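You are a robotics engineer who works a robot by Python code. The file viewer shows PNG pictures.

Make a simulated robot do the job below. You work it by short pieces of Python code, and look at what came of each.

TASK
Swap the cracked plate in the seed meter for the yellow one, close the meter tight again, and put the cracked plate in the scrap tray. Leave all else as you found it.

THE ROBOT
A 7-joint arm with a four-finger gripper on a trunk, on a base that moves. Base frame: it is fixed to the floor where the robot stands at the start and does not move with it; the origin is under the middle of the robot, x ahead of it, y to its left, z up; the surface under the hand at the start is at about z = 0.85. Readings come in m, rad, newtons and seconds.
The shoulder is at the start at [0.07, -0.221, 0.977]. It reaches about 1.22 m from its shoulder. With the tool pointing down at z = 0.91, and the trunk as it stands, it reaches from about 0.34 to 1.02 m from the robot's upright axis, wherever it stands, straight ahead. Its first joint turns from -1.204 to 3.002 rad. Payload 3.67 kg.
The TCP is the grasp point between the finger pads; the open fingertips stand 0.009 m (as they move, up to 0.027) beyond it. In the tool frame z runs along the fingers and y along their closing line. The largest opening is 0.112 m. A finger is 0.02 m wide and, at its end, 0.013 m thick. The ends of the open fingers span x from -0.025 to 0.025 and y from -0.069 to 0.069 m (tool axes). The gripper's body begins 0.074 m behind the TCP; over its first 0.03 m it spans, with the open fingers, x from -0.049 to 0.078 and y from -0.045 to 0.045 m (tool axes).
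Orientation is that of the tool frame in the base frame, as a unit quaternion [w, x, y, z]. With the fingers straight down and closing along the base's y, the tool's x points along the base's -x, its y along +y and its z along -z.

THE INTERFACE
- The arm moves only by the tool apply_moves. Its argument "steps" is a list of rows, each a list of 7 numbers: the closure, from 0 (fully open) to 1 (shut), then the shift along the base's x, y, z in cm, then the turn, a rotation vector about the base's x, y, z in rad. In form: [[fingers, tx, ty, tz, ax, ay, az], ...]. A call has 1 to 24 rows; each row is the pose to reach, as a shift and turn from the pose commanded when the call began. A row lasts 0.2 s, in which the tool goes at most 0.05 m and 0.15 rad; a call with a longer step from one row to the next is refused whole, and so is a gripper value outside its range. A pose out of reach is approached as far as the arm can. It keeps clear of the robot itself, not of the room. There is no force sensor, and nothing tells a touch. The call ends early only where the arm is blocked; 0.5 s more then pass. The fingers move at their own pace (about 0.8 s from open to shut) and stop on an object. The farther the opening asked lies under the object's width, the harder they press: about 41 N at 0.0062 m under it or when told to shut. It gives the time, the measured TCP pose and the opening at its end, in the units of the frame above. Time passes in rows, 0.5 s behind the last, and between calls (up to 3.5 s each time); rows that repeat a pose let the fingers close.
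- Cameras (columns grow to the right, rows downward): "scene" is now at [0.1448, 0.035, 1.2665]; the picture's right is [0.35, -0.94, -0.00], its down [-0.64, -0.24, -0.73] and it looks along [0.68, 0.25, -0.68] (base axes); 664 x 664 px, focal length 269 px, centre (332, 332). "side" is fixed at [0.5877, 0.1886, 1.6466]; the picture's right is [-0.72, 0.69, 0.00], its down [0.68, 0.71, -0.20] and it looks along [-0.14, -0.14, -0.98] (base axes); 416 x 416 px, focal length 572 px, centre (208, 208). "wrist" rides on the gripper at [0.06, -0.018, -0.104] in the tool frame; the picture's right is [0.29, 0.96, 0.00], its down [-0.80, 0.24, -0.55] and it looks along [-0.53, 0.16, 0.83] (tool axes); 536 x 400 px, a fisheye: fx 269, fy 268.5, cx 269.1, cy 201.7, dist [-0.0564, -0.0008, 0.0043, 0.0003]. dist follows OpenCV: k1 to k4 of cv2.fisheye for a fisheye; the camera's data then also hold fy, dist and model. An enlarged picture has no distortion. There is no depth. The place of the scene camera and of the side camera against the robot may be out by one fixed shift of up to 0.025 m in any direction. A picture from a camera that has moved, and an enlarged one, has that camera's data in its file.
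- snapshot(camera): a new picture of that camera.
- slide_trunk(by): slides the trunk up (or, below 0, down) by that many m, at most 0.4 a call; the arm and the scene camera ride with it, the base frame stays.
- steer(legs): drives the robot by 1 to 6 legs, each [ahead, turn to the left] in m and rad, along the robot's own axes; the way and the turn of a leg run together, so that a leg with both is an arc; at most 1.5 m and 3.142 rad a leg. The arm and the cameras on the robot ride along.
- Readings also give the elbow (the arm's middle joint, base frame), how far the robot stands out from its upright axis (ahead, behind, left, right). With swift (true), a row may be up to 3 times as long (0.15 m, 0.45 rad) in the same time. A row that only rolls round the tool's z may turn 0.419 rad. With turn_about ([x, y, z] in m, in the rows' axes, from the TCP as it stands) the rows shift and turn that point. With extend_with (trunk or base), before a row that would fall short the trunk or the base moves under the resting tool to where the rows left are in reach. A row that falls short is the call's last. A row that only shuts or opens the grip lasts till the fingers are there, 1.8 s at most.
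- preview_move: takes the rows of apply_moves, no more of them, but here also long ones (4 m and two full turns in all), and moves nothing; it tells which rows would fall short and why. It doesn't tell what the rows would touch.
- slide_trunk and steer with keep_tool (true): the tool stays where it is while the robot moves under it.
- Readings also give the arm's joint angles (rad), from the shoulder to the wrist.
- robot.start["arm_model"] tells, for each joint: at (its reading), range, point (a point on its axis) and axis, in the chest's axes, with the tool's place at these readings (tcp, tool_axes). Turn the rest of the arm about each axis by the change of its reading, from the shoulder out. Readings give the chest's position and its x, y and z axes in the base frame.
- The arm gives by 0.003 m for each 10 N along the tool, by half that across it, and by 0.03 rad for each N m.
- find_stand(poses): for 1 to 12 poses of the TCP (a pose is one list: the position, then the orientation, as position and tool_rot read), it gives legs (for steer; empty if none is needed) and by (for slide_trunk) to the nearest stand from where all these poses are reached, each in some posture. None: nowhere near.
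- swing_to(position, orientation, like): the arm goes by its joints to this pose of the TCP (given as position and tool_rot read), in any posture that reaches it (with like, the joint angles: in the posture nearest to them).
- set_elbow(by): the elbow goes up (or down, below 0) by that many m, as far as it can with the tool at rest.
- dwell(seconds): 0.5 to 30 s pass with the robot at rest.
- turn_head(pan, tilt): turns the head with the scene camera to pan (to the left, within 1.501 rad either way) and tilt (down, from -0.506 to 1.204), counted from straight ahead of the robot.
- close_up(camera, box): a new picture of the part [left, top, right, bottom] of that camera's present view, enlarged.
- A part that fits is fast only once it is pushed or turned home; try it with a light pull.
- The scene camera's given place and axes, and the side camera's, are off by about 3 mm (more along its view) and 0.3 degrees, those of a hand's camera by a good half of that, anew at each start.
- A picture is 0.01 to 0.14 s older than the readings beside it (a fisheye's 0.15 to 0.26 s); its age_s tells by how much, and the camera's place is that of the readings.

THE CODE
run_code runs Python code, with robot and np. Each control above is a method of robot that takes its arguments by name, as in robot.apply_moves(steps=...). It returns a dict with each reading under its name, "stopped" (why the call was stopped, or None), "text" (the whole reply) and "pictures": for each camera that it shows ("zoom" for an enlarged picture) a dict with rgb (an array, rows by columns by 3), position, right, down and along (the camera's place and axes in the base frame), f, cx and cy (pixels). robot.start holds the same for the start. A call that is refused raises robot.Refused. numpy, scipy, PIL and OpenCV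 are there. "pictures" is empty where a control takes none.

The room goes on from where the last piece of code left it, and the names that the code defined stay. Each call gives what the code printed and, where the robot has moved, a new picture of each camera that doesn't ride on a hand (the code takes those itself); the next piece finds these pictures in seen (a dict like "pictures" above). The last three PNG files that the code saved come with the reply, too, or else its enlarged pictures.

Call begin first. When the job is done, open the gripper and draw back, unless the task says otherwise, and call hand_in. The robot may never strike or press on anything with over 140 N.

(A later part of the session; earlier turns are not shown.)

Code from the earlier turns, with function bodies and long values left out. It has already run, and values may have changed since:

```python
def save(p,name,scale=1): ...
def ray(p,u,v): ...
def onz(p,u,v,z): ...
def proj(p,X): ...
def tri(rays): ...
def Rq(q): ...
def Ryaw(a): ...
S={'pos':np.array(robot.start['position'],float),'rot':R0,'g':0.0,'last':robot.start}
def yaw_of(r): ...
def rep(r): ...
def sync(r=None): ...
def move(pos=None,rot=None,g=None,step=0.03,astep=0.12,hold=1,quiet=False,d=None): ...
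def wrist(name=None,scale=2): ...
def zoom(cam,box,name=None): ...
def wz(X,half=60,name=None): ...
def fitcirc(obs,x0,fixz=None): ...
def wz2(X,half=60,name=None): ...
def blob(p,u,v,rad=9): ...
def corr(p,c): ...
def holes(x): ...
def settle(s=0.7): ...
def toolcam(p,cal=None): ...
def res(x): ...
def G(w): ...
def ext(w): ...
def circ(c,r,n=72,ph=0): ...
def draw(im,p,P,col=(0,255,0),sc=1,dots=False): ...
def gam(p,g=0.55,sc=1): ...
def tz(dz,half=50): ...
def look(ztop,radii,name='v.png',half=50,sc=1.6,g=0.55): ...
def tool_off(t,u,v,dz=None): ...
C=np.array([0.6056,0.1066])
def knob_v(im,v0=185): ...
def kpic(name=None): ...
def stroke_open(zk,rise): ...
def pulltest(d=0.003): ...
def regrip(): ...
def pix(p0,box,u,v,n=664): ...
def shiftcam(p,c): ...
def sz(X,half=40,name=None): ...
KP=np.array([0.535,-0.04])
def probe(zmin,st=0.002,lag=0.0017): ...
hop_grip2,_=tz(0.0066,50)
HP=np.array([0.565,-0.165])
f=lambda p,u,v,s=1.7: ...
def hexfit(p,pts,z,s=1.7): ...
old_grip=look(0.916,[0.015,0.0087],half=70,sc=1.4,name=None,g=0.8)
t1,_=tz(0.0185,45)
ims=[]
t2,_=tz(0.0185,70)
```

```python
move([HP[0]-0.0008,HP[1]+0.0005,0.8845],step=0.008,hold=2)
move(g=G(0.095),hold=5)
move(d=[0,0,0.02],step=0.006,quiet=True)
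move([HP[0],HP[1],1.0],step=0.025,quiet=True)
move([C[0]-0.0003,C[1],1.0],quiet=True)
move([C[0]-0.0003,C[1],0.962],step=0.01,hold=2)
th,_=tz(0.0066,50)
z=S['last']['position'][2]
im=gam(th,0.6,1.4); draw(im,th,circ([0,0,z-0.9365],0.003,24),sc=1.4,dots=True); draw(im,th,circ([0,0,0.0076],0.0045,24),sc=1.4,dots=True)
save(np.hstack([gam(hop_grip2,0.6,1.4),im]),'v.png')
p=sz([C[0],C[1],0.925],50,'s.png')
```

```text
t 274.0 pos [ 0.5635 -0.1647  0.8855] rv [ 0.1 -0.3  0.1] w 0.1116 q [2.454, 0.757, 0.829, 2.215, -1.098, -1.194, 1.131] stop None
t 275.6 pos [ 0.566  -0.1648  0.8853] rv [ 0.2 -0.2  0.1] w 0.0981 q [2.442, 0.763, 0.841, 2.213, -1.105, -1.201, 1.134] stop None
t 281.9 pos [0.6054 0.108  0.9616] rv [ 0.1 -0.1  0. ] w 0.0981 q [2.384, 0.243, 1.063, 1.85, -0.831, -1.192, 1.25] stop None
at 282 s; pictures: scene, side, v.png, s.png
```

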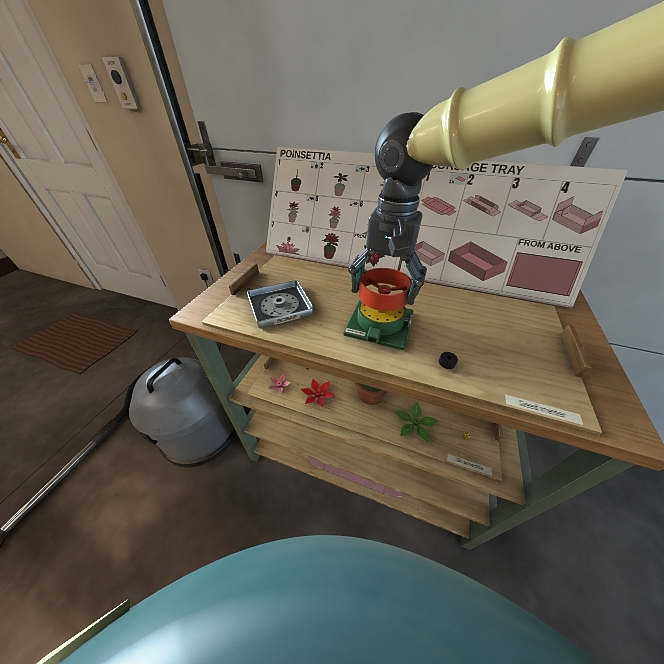

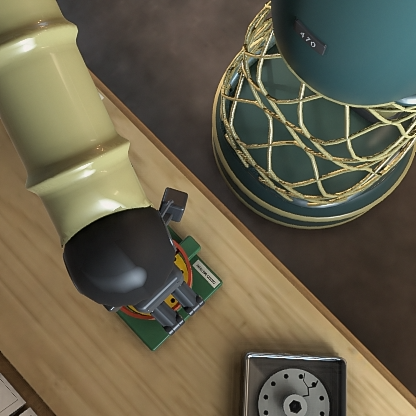

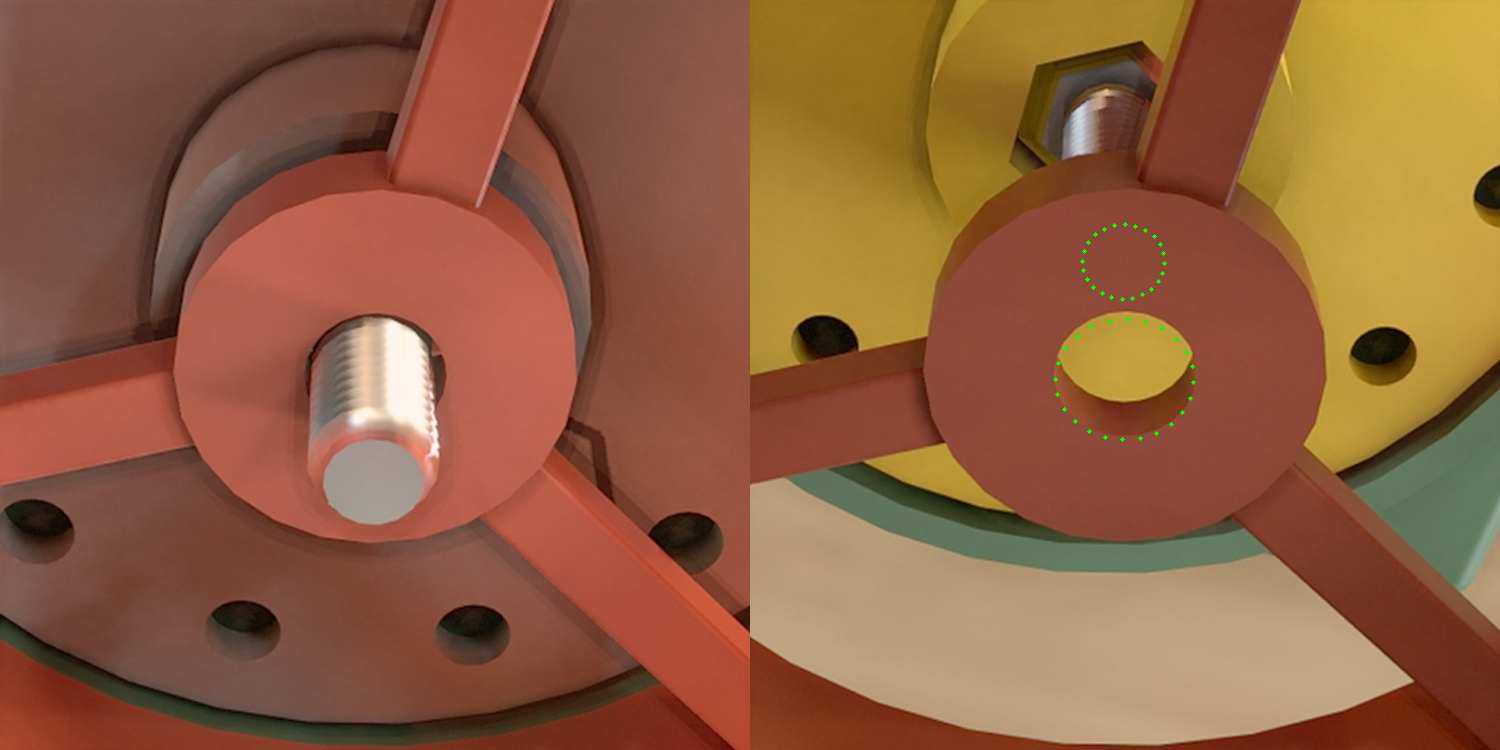

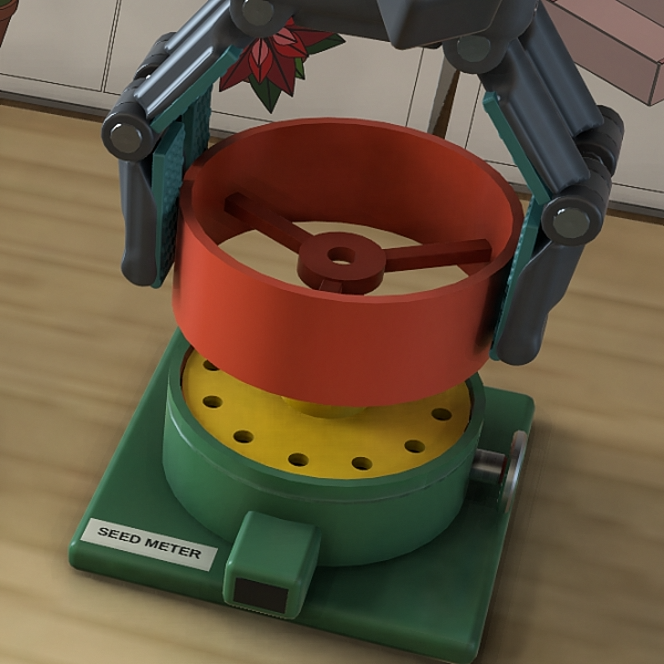

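```python
move([C[0]-0.0003,C[1]-0.0008,0.9515],step=0.004,hold=2)
def hoplook():
    th,_=tz(0.0066,50)
    z=S['last']['position'][2]
    im=gam(th,0.6,1.7); draw(im,th,circ([0.0003,0,z-0.9365],0.003,24),sc=1.7,dots=True); draw(im,th,circ([0.0003,0,z-0.916],0.0087,6,-1),sc=1.7,col=(0,0,255))
    save(im,'v.png'); return th
th=hoplook()
```

```text
t 283.0 pos [0.6066 0.1066 0.9513] rv [ 0.1 -0.2  0. ] w 0.0981 q [2.379, 0.241, 1.052, 1.859, -0.84, -1.173, 1.253] stop None
at 283 s; pictures: scene, side, v.png
```

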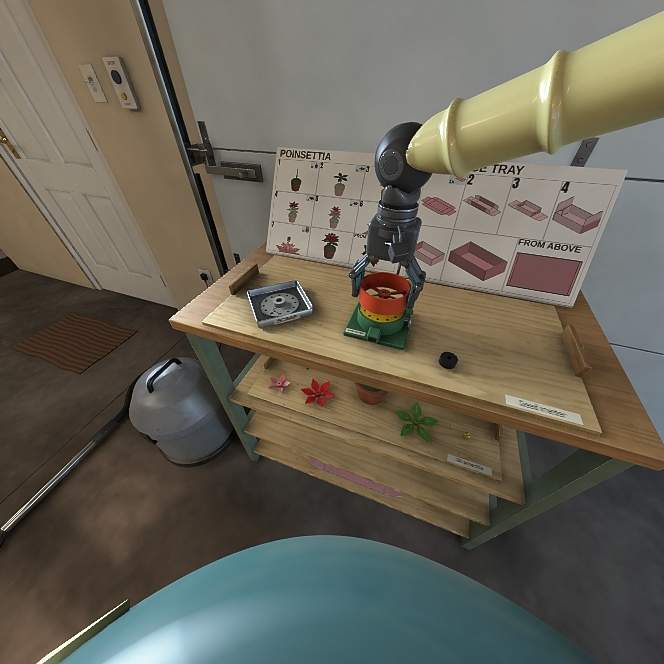

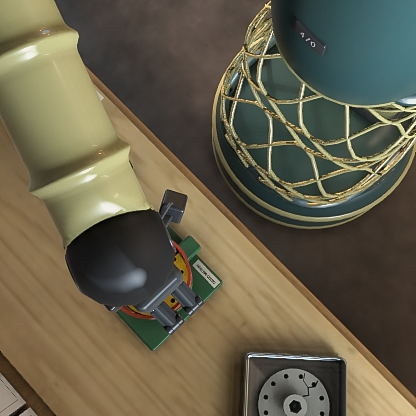

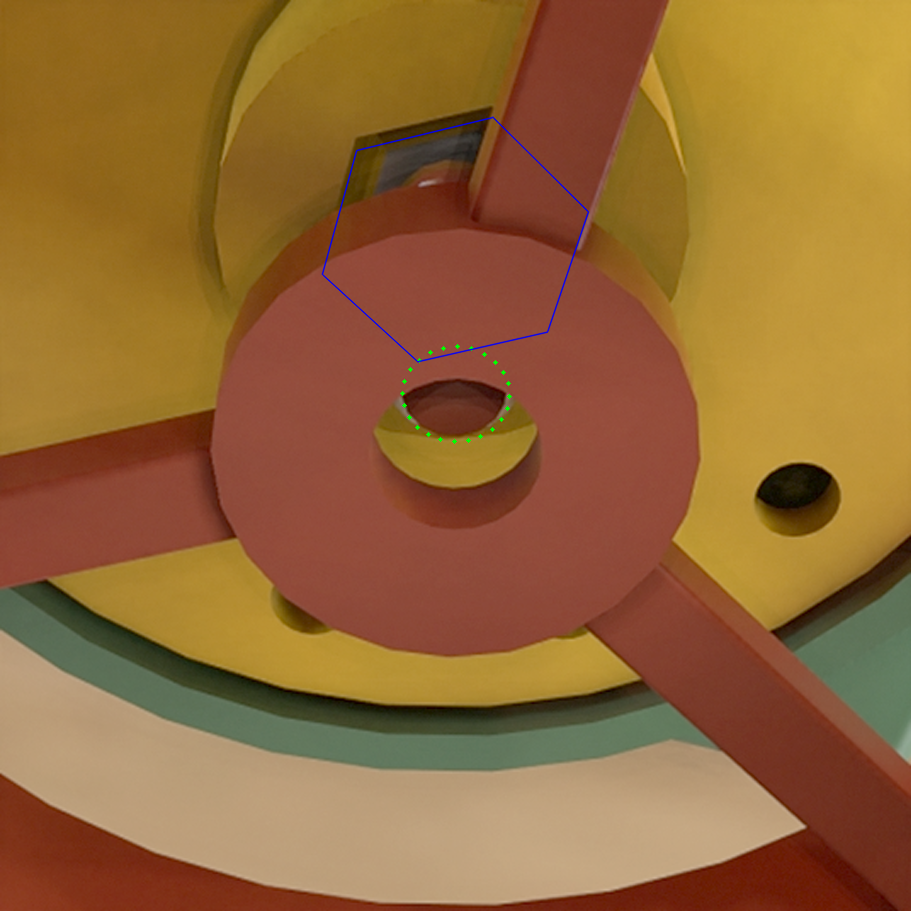

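```python
move(d=[-0.0004,0,-0.002],hold=1)
hit=probe(0.925,lag=0.003)
th,_=tz(0.0066,50)
save(np.hstack([gam(hop_grip2,0.6,1.4),gam(th,0.6,1.4)]),'v.png')
p=sz([C[0],C[1],0.91],50,'s.png')
```

```text
t 283.6 pos [0.6062 0.1072 0.9492] rv [ 0.1 -0.1  0. ] w 0.0981 q [2.377, 0.241, 1.049, 1.861, -0.841, -1.171, 1.253] stop None
cmd 0.9475 read [0.6056, 0.1067, 0.9481] lag 0.0006 [ 0.1 -0.2  0. ]
cmd 0.9455 read [0.606, 0.1062, 0.9454] lag -0.0001 [ 0.1 -0.2  0. ]
cmd 0.9435 read [0.6053, 0.1067, 0.9445] lag 0.001 [ 0.1 -0.1  0. ]
cmd 0.9415 read [0.607, 0.1074, 0.9418] lag 0.0003 [ 0.1 -0.2  0. ]
cmd 0.9395 read [0.6057, 0.1074, 0.9405] lag 0.001 [ 0.1 -0.2  0. ]
cmd 0.9375 read [0.6048, 0.1074, 0.9385] lag 0.001 [ 0.1 -0.1  0. ]
cmd 0.9355 read [0.6053, 0.1067, 0.9359] lag 0.0004 [ 0.1 -0.1  0. ]
cmd 0.9335 read [0.605, 0.1065, 0.9346] lag 0.0011 [ 0.1 -0.1  0. ]
cmd 0.9315 read [0.6046, 0.1064, 0.9328] lag 0.0013 [ 0.2 -0.2  0. ]
cmd 0.9295 read [0.605, 0.1075, 0.9306] lag 0.0011 [ 0.1 -0.1  0. ]
cmd 0.9275 read [0.6049, 0.1075, 0.9306] lag 0.0031 [ 0.1 -0.2  0. ]
at 290 s; pictures: scene, side, v.png, s.png
```

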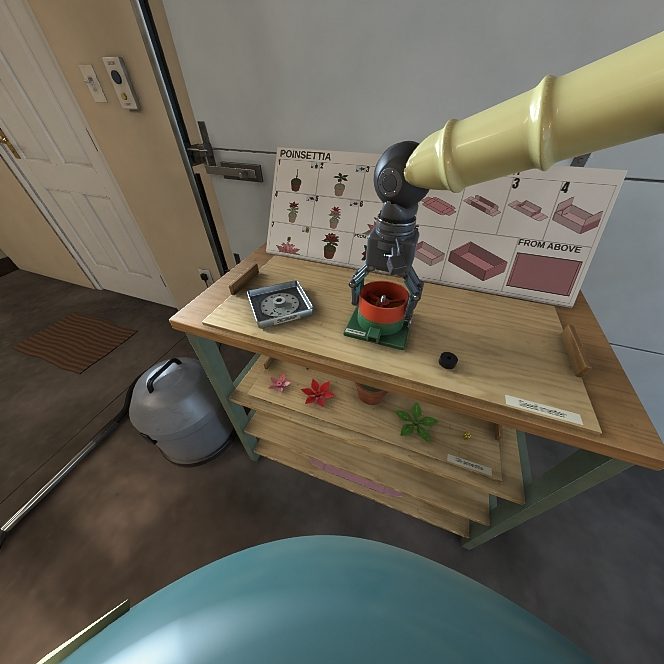

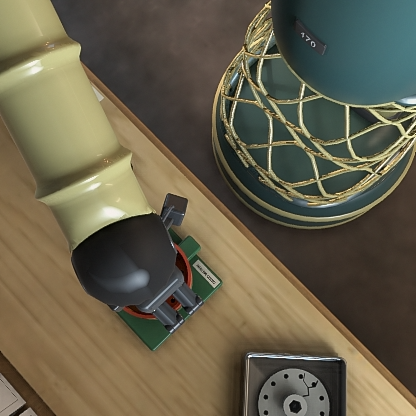

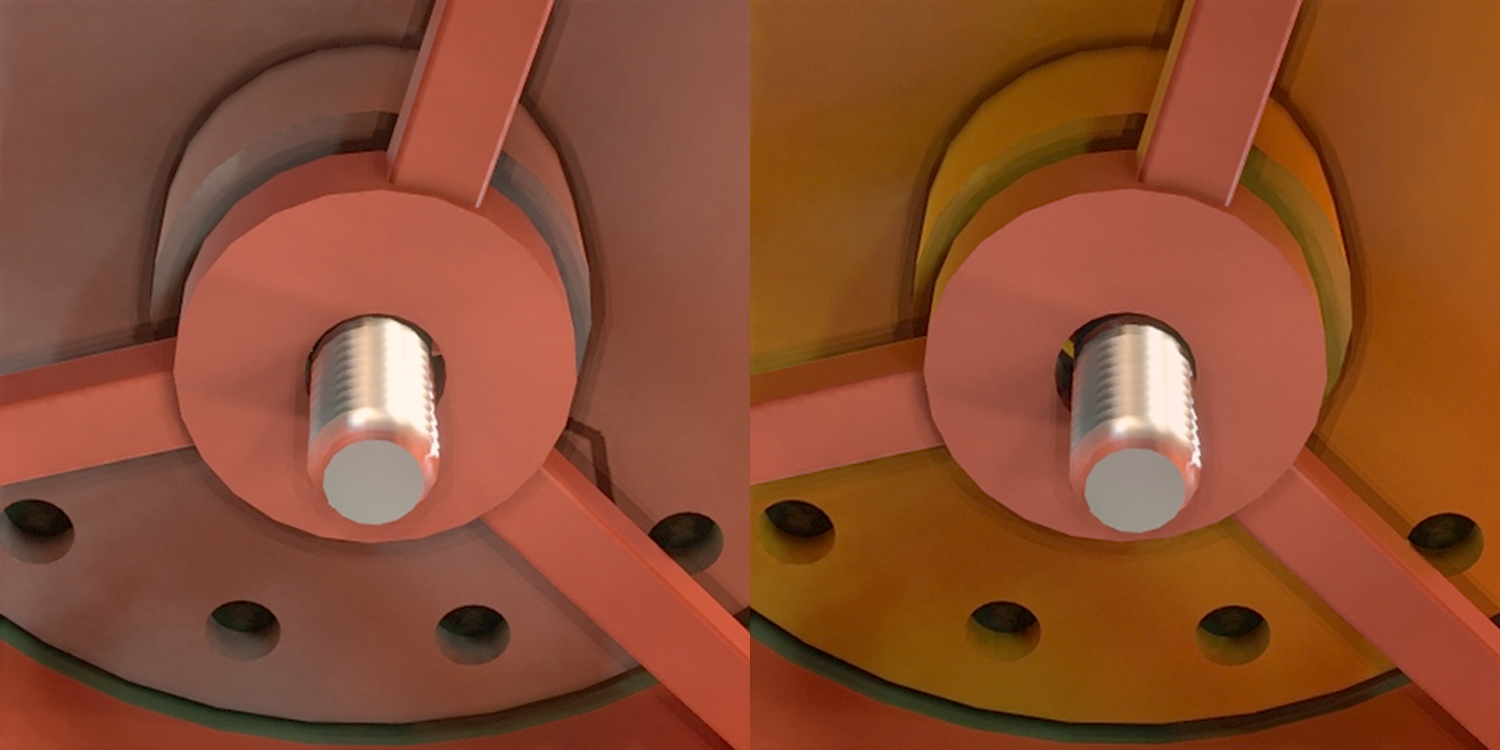

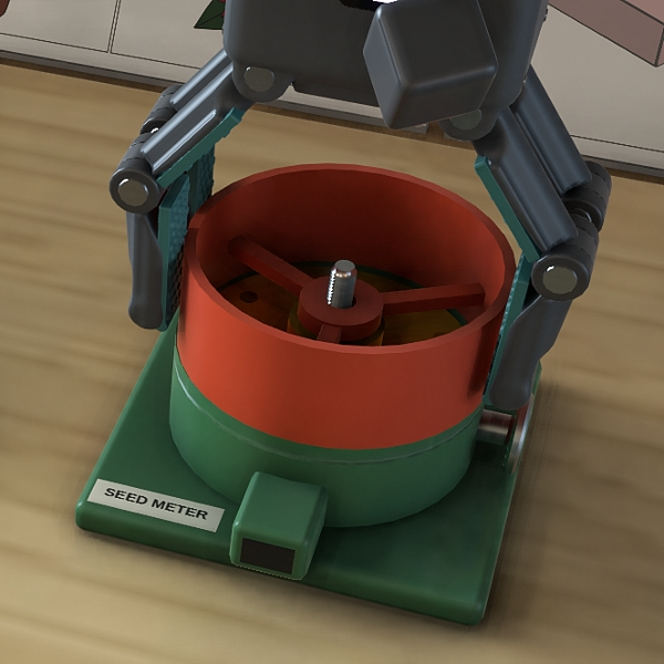

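```python
move([S['pos'][0]+0.0006,S['pos'][1]+0.0005,0.930],hold=2)
move(g=0,hold=4)
move([C[0],C[1],0.97],step=0.01,quiet=True)
move([C[0],C[1],1.0],quiet=True)
p=kpic('s.png')
move([KP[0],KP[1],1.0],g=G(0.046),quiet=True)
move([KP[0],KP[1],0.912],step=0.015,hold=2)
t=look(0.8955-0.0165,[0.004,0.016],half=50,sc=1.7)
```

```text
t 290.2 pos [0.6049 0.1075 0.9306] rv [ 0.1 -0.2  0. ] w 0.0981 q [2.36, 0.236, 1.038, 1.876, -0.864, -1.145, 1.267] stop None
t 291.6 pos [0.6051 0.1074 0.9305] rv [ 0.1 -0.2  0. ] w 0.1121 q [2.36, 0.236, 1.038, 1.876, -0.864, -1.143, 1.267] stop None
t 297.9 pos [ 0.5344 -0.0392  0.9102] rv [ 0.1  0.2 -0.1] w 0.0457 q [2.452, 0.52, 0.953, 2.192, -0.963, -1.121, 1.286] stop None
at 298 s; pictures: scene, side, s.png, v.png
```

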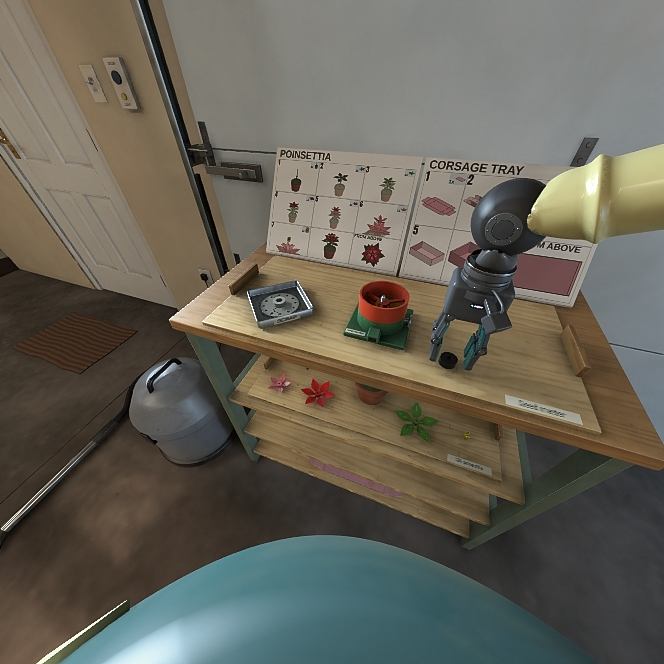

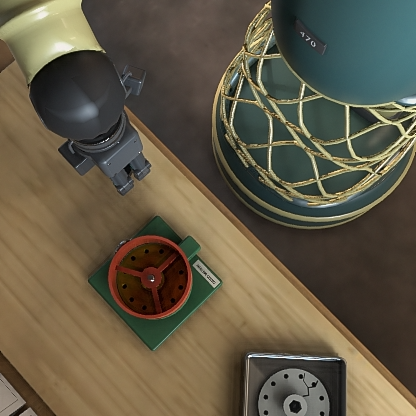

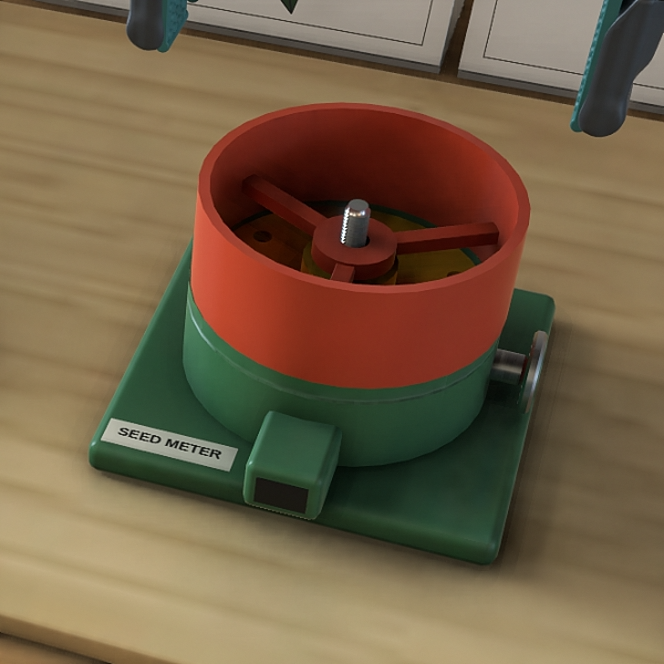

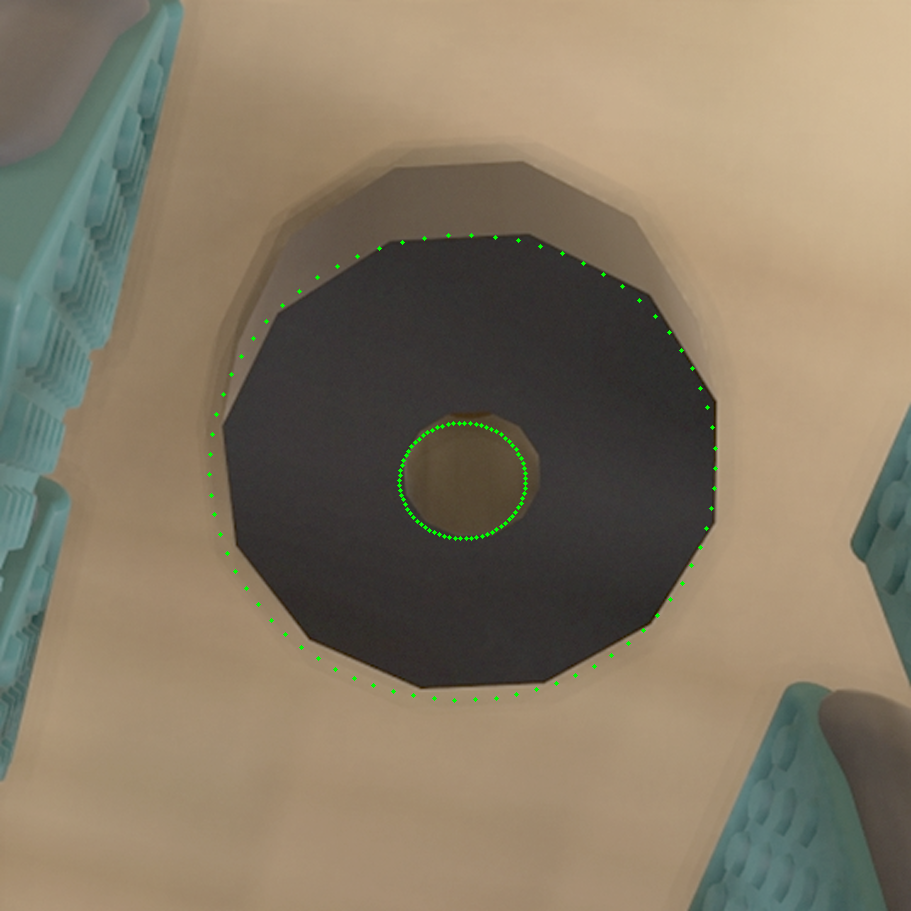

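```python
def polyfit(t,V,s,n=12):
    P=np.array([onz(t,(u+.5)/s-.5,(v+.5)/s-.5,t['dz']) for u,v in V]); c=P.mean(0)
    a=np.arctan2(P[:,1]-c[1],P[:,0]-c[0]); return c,np.degrees(np.angle(np.exp(1j*n*a).mean()))/n,np.hypot(*(P-c)[:,:2].T).mean()
c,a,rr=polyfit(t,[(391,241),(528,234),(650,295),(717,402),(715,522),(651,624),(544,682),(420,688),(309,639),(236,544),(223,425),(278,313)],1.7); print(c,a,rr,t['dz'])
d=S['rot'].apply([c[0],c[1],0])
move([KP[0]+d[0],KP[1]+d[1],0.8945],rot=Ryaw(-a),step=0.005,hold=2)
move(g=1.0,hold=5)
t=look(0.879,[0.004,0.016],half=60,sc=1.3)
move(d=[0,0,0.02],step=0.006,quiet=True)
move([KP[0],KP[1],1.02],quiet=True)
move([C[0],C[1],1.02],quiet=True)
move(rot=Ryaw(150),astep=0.2,quiet=True)
move([C[0],C[1],0.982],step=0.01,hold=2)
t2=look(S['last']['position'][2]-0.0155,[0.004,0.016],half=60,sc=1.3,name='v2.png')
p=sz([C[0],C[1],0.94],35,'s.png')
```

```text
[0.00063075 0.00043623 0.0312    ] -4.629842163369502 0.015932050272990998 0.031200000000000006
t 299.1 pos [ 0.5351 -0.0399  0.8948] rv [0.1 0.3 4.5] w 0.0457 q [2.428, 0.518, 0.946, 2.201, -0.993, -1.103, 1.223] stop None
t 300.9 pos [ 0.5352 -0.0401  0.8945] rv [0.2 0.3 4.5] w 0.0285 q [2.428, 0.518, 0.944, 2.201, -0.993, -1.101, 1.223] stop None
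t 309.9 pos [0.6072 0.1069 0.9825] rv [  0.3  -0.2 149.6] w 0.0285 q [2.023, 0.354, 1.511, 1.829, -1.133, -1.559, -1.152] stop None
at 310 s; pictures: scene, side, v.png, v2.png, s.png
```

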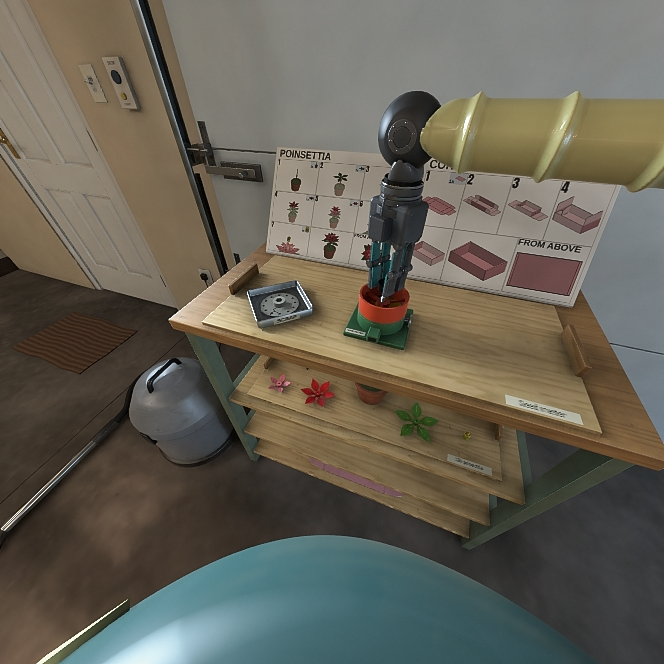

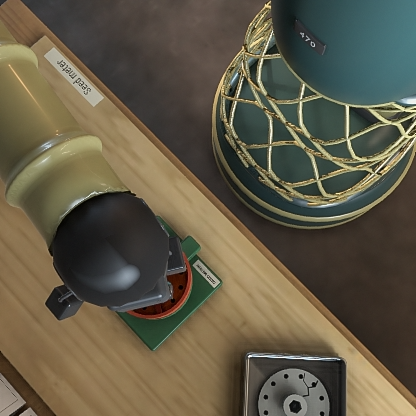

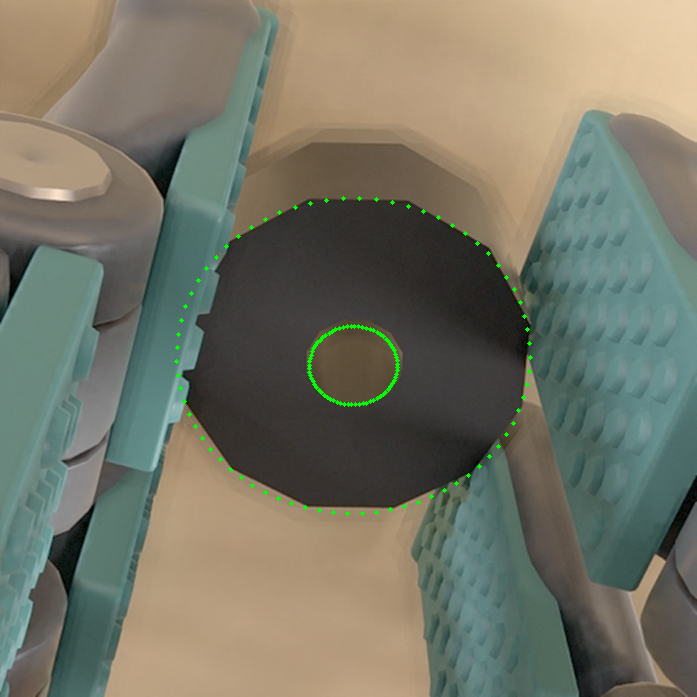

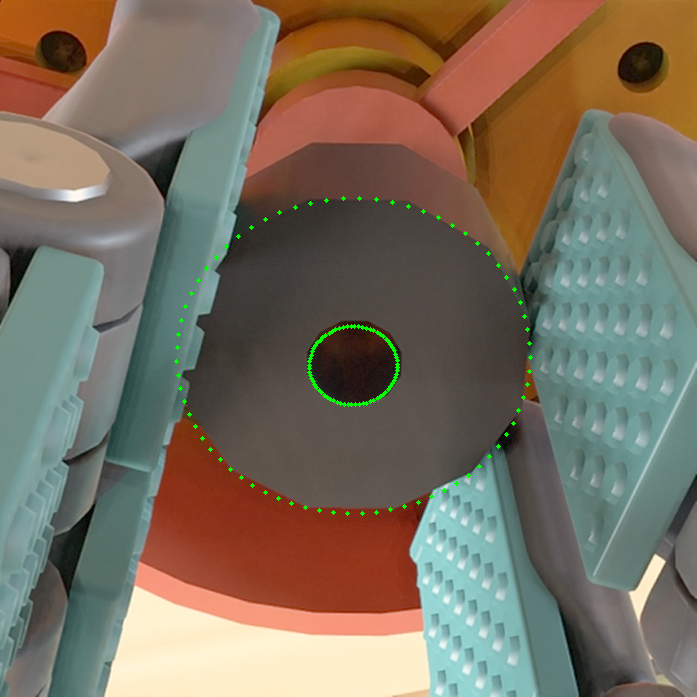

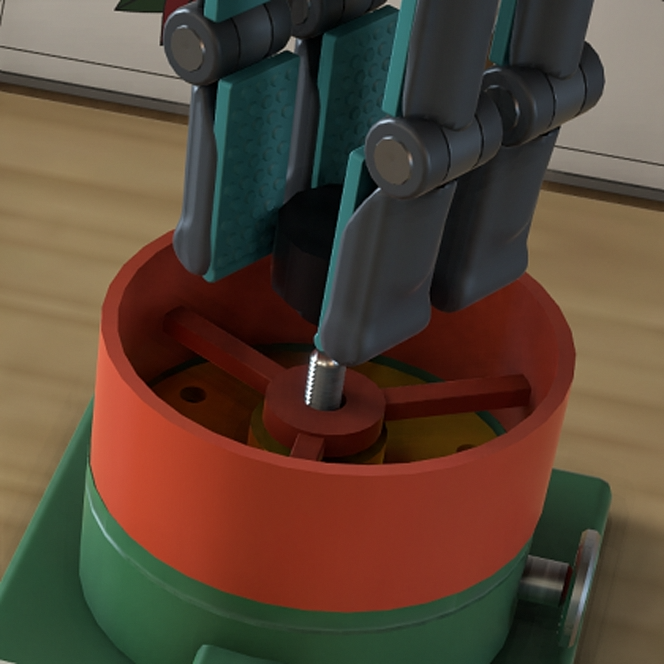

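```python
move([C[0],C[1],0.975],step=0.004,hold=1)
t2=look(0.9234,[0.013],half=70,sc=1.3,name=None)
hit=probe(0.958,lag=0.0028)
t3=look(0.9234,[0.013],half=70,sc=1.3,name=None)
save(np.hstack([t2['im'],t3['im']]),'v.png')
p=sz([C[0],C[1],0.94],35,'s.png')
```

```text
t 310.6 pos [0.6058 0.1063 0.9755] rv [  0.3  -0.  149.6] w 0.0285 q [2.018, 0.356, 1.504, 1.838, -1.14, -1.548, -1.15] stop None
cmd 0.973 read [0.6065, 0.1054, 0.9726] lag -0.0004 [  0.3  -0.  149.6]
cmd 0.971 read [0.6056, 0.1046, 0.9728] lag 0.0018 [  0.3  -0.  149.6]
cmd 0.969 read [0.6054, 0.1075, 0.9687] lag -0.0003 [  0.3  -0.  149.6]
cmd 0.967 read [0.6067, 0.1067, 0.9677] lag 0.0007 [  0.5  -0.2 149.7]
cmd 0.965 read [0.6069, 0.1075, 0.9655] lag 0.0005 [  0.5  -0.  149.7]
cmd 0.963 read [0.6053, 0.1061, 0.9636] lag 0.0006 [  0.6  -0.2 149.7]
cmd 0.961 read [0.6052, 0.1061, 0.9636] lag 0.0026 [  0.3  -0.  150. ]
cmd 0.959 read [0.6052, 0.1061, 0.9636] lag 0.0046 [  0.3  -0.2 150.1]
at 315 s; pictures: scene, side, v.png, s.png
```

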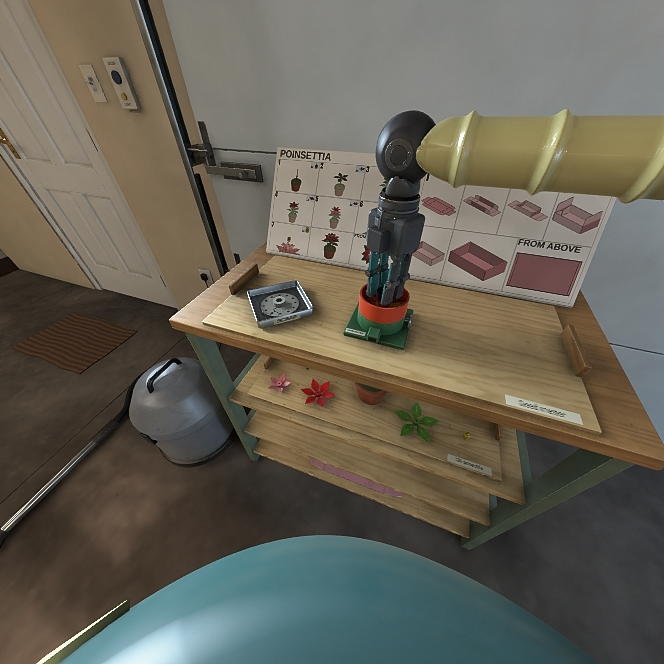

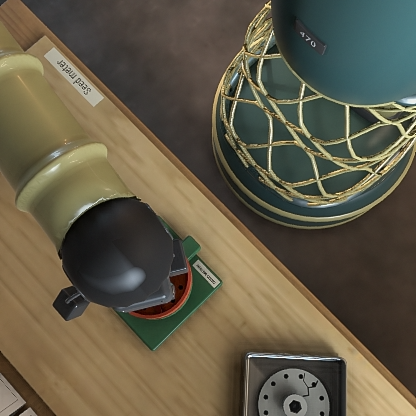

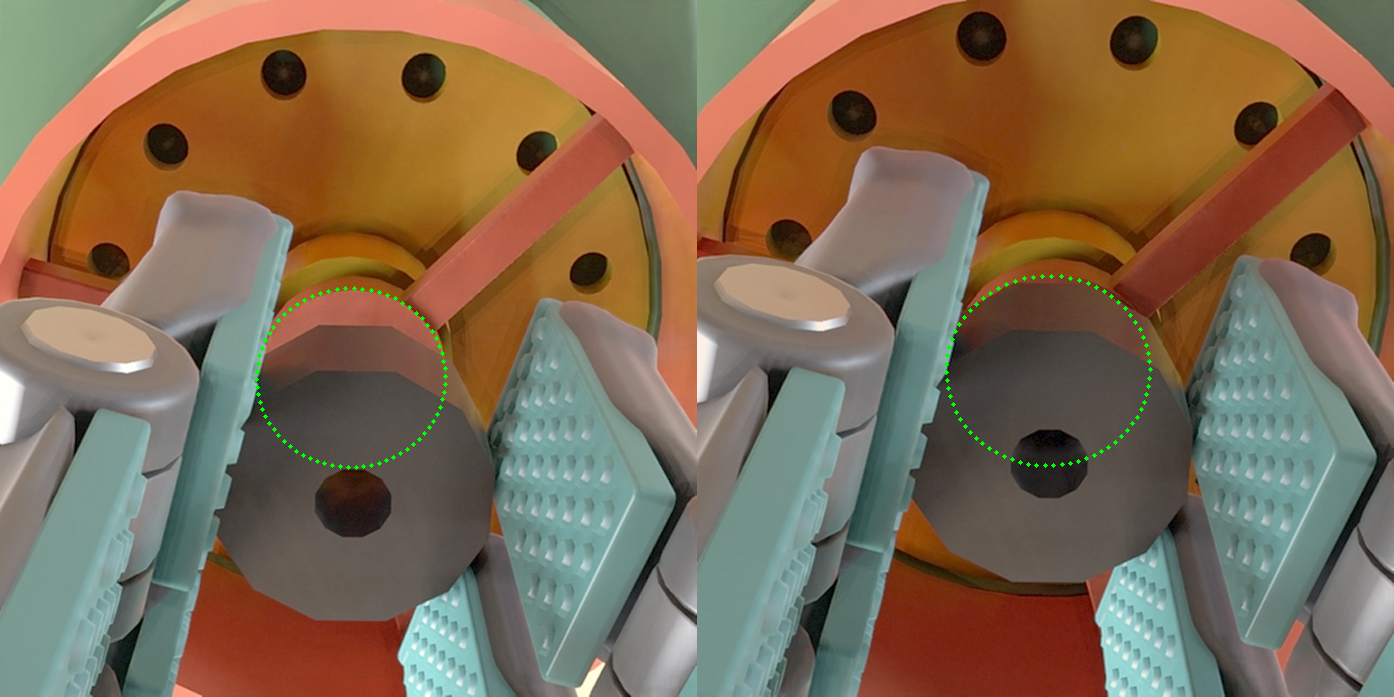

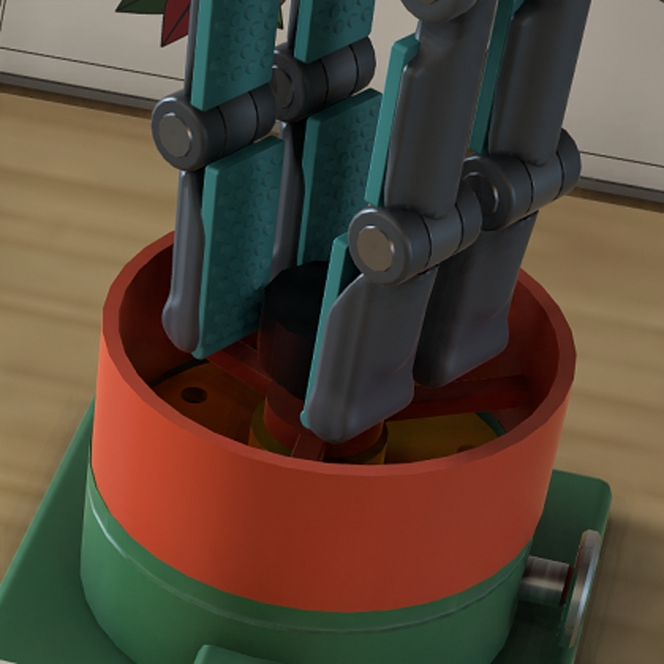

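```python
move([C[0],C[1],0.9615],hold=1,quiet=True)
for k,yw in enumerate((60,-30,-120)):
    r=move([C[0],C[1],0.9615-0.0003*(k+1)],rot=Ryaw(yw),astep=0.11,hold=1)
    if r['stopped']: break
closed=270
move([C[0],C[1],0.963],hold=1)
sh,p0=pulltest(0.003)
```

```text
t 319.1 pos [0.6052 0.106  0.9633] rv [ 0.1 -0.2 60. ] w 0.0285 q [2.196, 0.321, 1.279, 1.848, -1.012, -1.36, 0.332] stop None
t 322.4 pos [0.6052 0.1067 0.9629] rv [ -0.1  -0.1 -29.9] w 0.0285 q [2.429, 0.216, 1.011, 1.848, -0.777, -1.155, 1.728] stop None
t 325.7 pos [0.6051 0.1068 0.9626] rv [   0.    0. -120.] w 0.0285 q [2.714, -0.04, 0.661, 1.848, -0.283, -0.946, 2.89] stop None
t 326.2 pos [0.6051 0.1068 0.9626] rv [   0.    0. -120.] w 0.0285 q [2.714, -0.04, 0.661, 1.848, -0.283, -0.944, 2.889] stop None
pull: dz read 0.0 bg shift 0 0 1.0
at 327 s; pictures: scene, side, v.png
```

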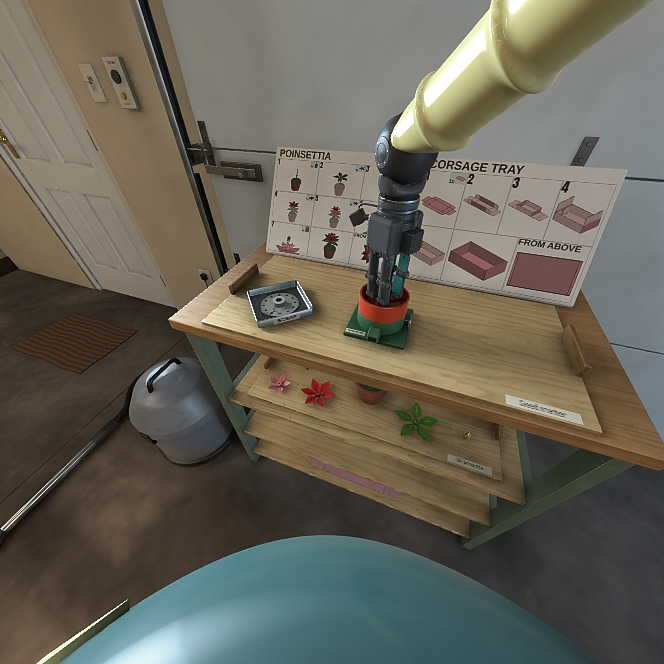

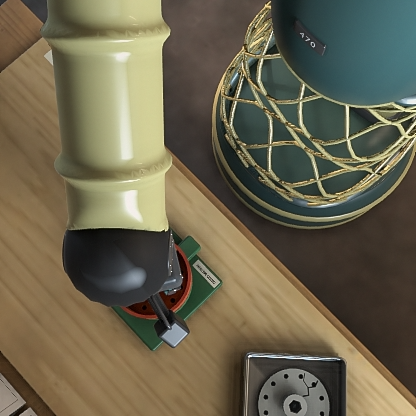

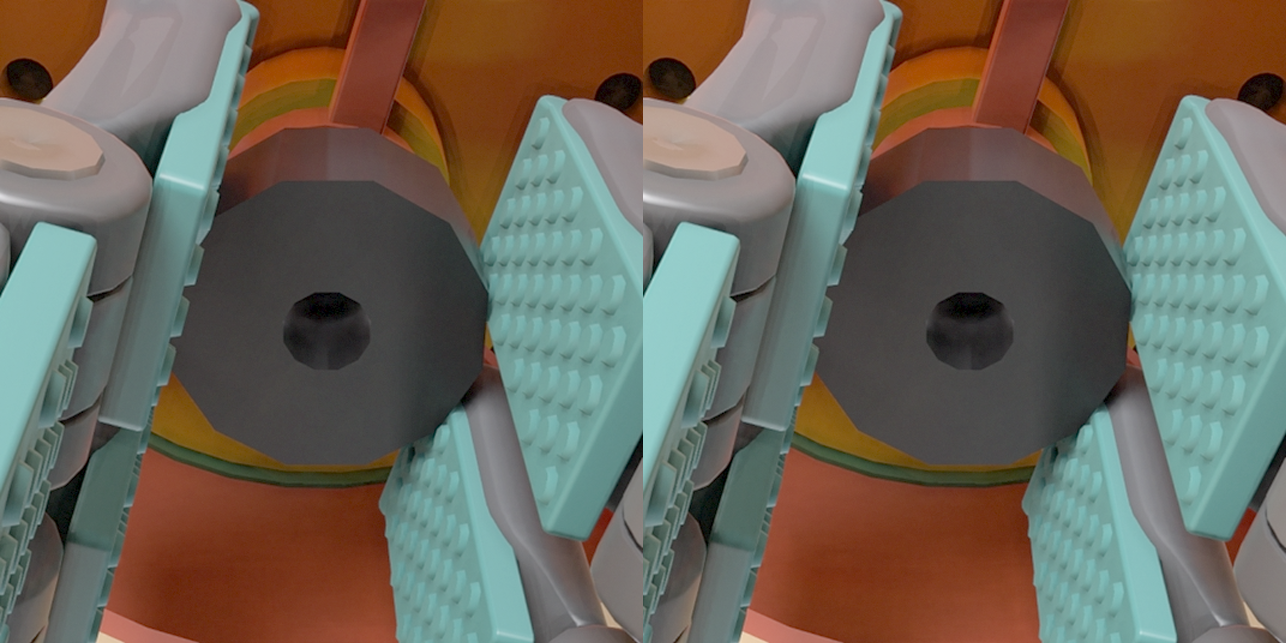

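```python
def release_measure(y_next=180):
    move(g=G(0.042),hold=4,quiet=True)
    move([C[0],C[1],1.008],step=0.015,quiet=True)
    move(rot=Ryaw(30),astep=0.35,quiet=True,hold=0); move(rot=Ryaw(y_next),astep=0.35,quiet=True)
    p=kpic('s.png'); kv=knob_v(p['rgb']); print('closed',closed,'height',kv); return kv[0]/1000
def take(zk):
    move([C[0],C[1],0.976+zk],step=0.015,quiet=True)
    move([C[0],C[1],0.958+zk],step=0.008,hold=1,quiet=True)
    move(g=1.0,hold=4)
move(p0,quiet=True)
for it in range(3):
    zk=release_measure()
    take(zk)
    for k,yw in enumerate((45,-90)):
        r=move([C[0],C[1],0.9578+zk-0.0005*(k+1)],rot=Ryaw(yw),astep=0.13,hold=1)
        assert not r['stopped']
    closed+=270
t=look(S['last']['position'][2]-0.0155,[0.004,0.016],half=60,sc=1.3)
```

```text
closed 270 height (np.float64(3.78), array([-8.5 ,  1.  ,  0.99]), array([1.9, 0. , 1. ]))
t 337.6 pos [0.6058 0.1055 0.9607] rv [  0.2  -0.4 179.9] w 0.028 q [1.946, 0.356, 1.56, 1.848, -1.194, -1.588, -1.646] stop None
t 341.8 pos [0.606  0.1057 0.9602] rv [-0.1 -0.1 45. ] w 0.028 q [2.225, 0.312, 1.248, 1.85, -0.99, -1.337, 0.581] stop None
t 345.9 pos [0.6067 0.1065 0.9621] rv [ -0.3   0.  -90. ] w 0.028 q [2.583, 0.099, 0.822, 1.847, -0.545, -1.03, 2.587] stop None
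closed 540 height (np.float64(2.75), array([-4.41,  1.  ,  0.99]), array([3.16, 0.  , 1.  ]))
t 355.8 pos [0.6061 0.1074 0.9612] rv [  0.2  -0.4 179.8] w 0.0279 q [1.909, 0.358, 1.602, 1.848, -1.222, -1.623, -1.632] stop None
t 360.0 pos [0.6055 0.1074 0.9608] rv [-0.4  0.  45. ] w 0.0279 q [2.169, 0.325, 1.309, 1.848, -1.037, -1.389, 0.611] stop None
t 364.2 pos [0.6068 0.1075 0.961 ] rv [  0.    0.1 -90. ] w 0.0279 q [2.515, 0.155, 0.904, 1.847, -0.651, -1.08, 2.679] stop None
closed 810 height (np.float64(2.14), array([-8.94,  2.  ,  1.  ]), array([-3.06,  1.  ,  1.  ]))
t 373.8 pos [0.6077 0.1062 0.961 ] rv [   0.     0.4 -179.9] w 0.0281 q [1.864, 0.354, 1.651, 1.85, -1.253, -1.663, -1.621] stop None
t 378.2 pos [0.6063 0.1064 0.9589] rv [-0.4 -0.1 45. ] w 0.0281 q [2.098, 0.34, 1.389, 1.852, -1.094, -1.452, 0.649] stop None
t 382.4 pos [0.605  0.1078 0.9585] rv [ -0.3   0.3 -90.1] w 0.0281 q [2.452, 0.199, 0.977, 1.848, -0.742, -1.129, 2.752] stop None
at 382 s; pictures: scene, side, s.png, v.png
```

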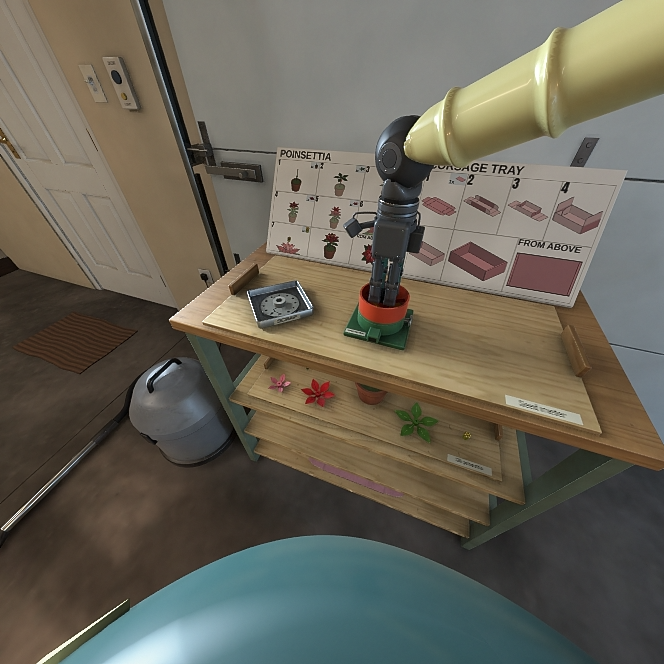

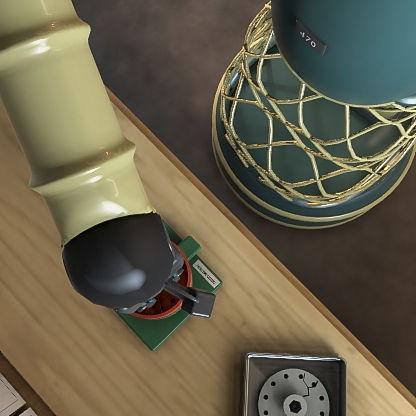

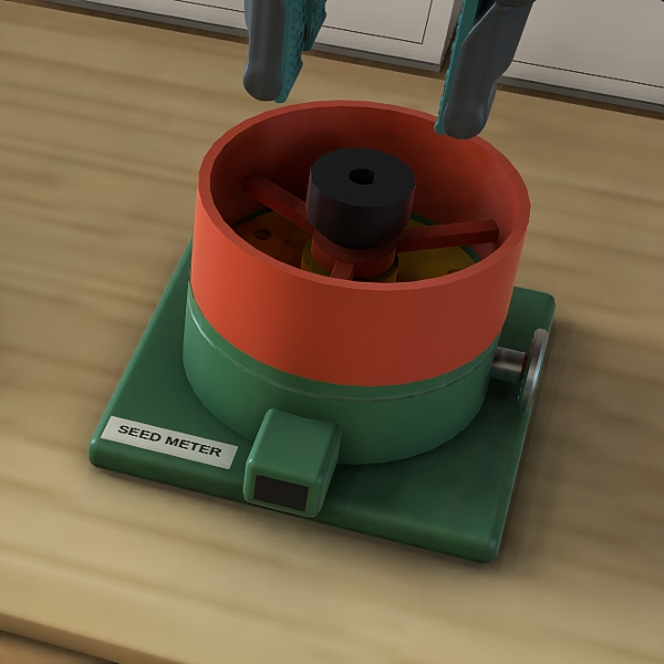

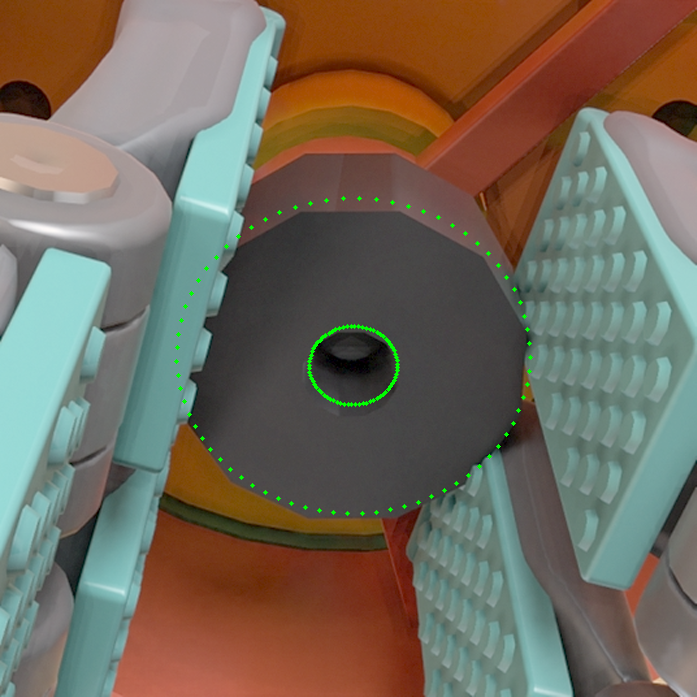

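```python
zk=release_measure(90)
r=robot.set_elbow(by=0.05); S['last']=r; rep(r); print(r['elbow'])
take(zk)
r=move([C[0],C[1],0.9578+zk-0.0007],rot=Ryaw(-90),astep=0.11,hold=1); closed+=180
t=look(S['last']['position'][2]-0.0155,[0.004,0.016],half=60,sc=1.3)
zk=release_measure(120)
take(zk)
```

```text
closed 1080 height (np.float64(1.14), array([-4.78,  1.  ,  1.  ]), array([-1.64,  0.  ,  0.99]))
t 389.4 pos [0.606  0.1062 1.009 ] rv [ 0.1 -0.3 89.8] w 0.0412 q [2.166, 0.339, 1.393, 1.806, -1.019, -1.478, -0.175] stop None
[0.4891, -0.3623, 1.2532]
t 392.9 pos [0.6053 0.107  0.9603] rv [ 0.1 -0.4 89.8] w 0.0275 q [2.14, 0.337, 1.34, 1.852, -1.061, -1.405, -0.157] stop None
t 399.4 pos [0.6061 0.1077 0.9591] rv [ -0.1   0.3 -90. ] w 0.0275 q [2.608, 0.075, 0.791, 1.848, -0.499, -1.007, 2.55] stop None
closed 1260 height (np.float64(0.35), array([-0.34,  1.  ,  0.99]), array([0.63, 1.  , 0.99]))
t 408.9 pos [0.6058 0.1062 0.9601] rv [ -0.   -0.3 120. ] w 0.0299 q [2.044, 0.353, 1.447, 1.85, -1.131, -1.494, -0.639] stop None
at 409 s; pictures: scene, side, v.png, s.png
```

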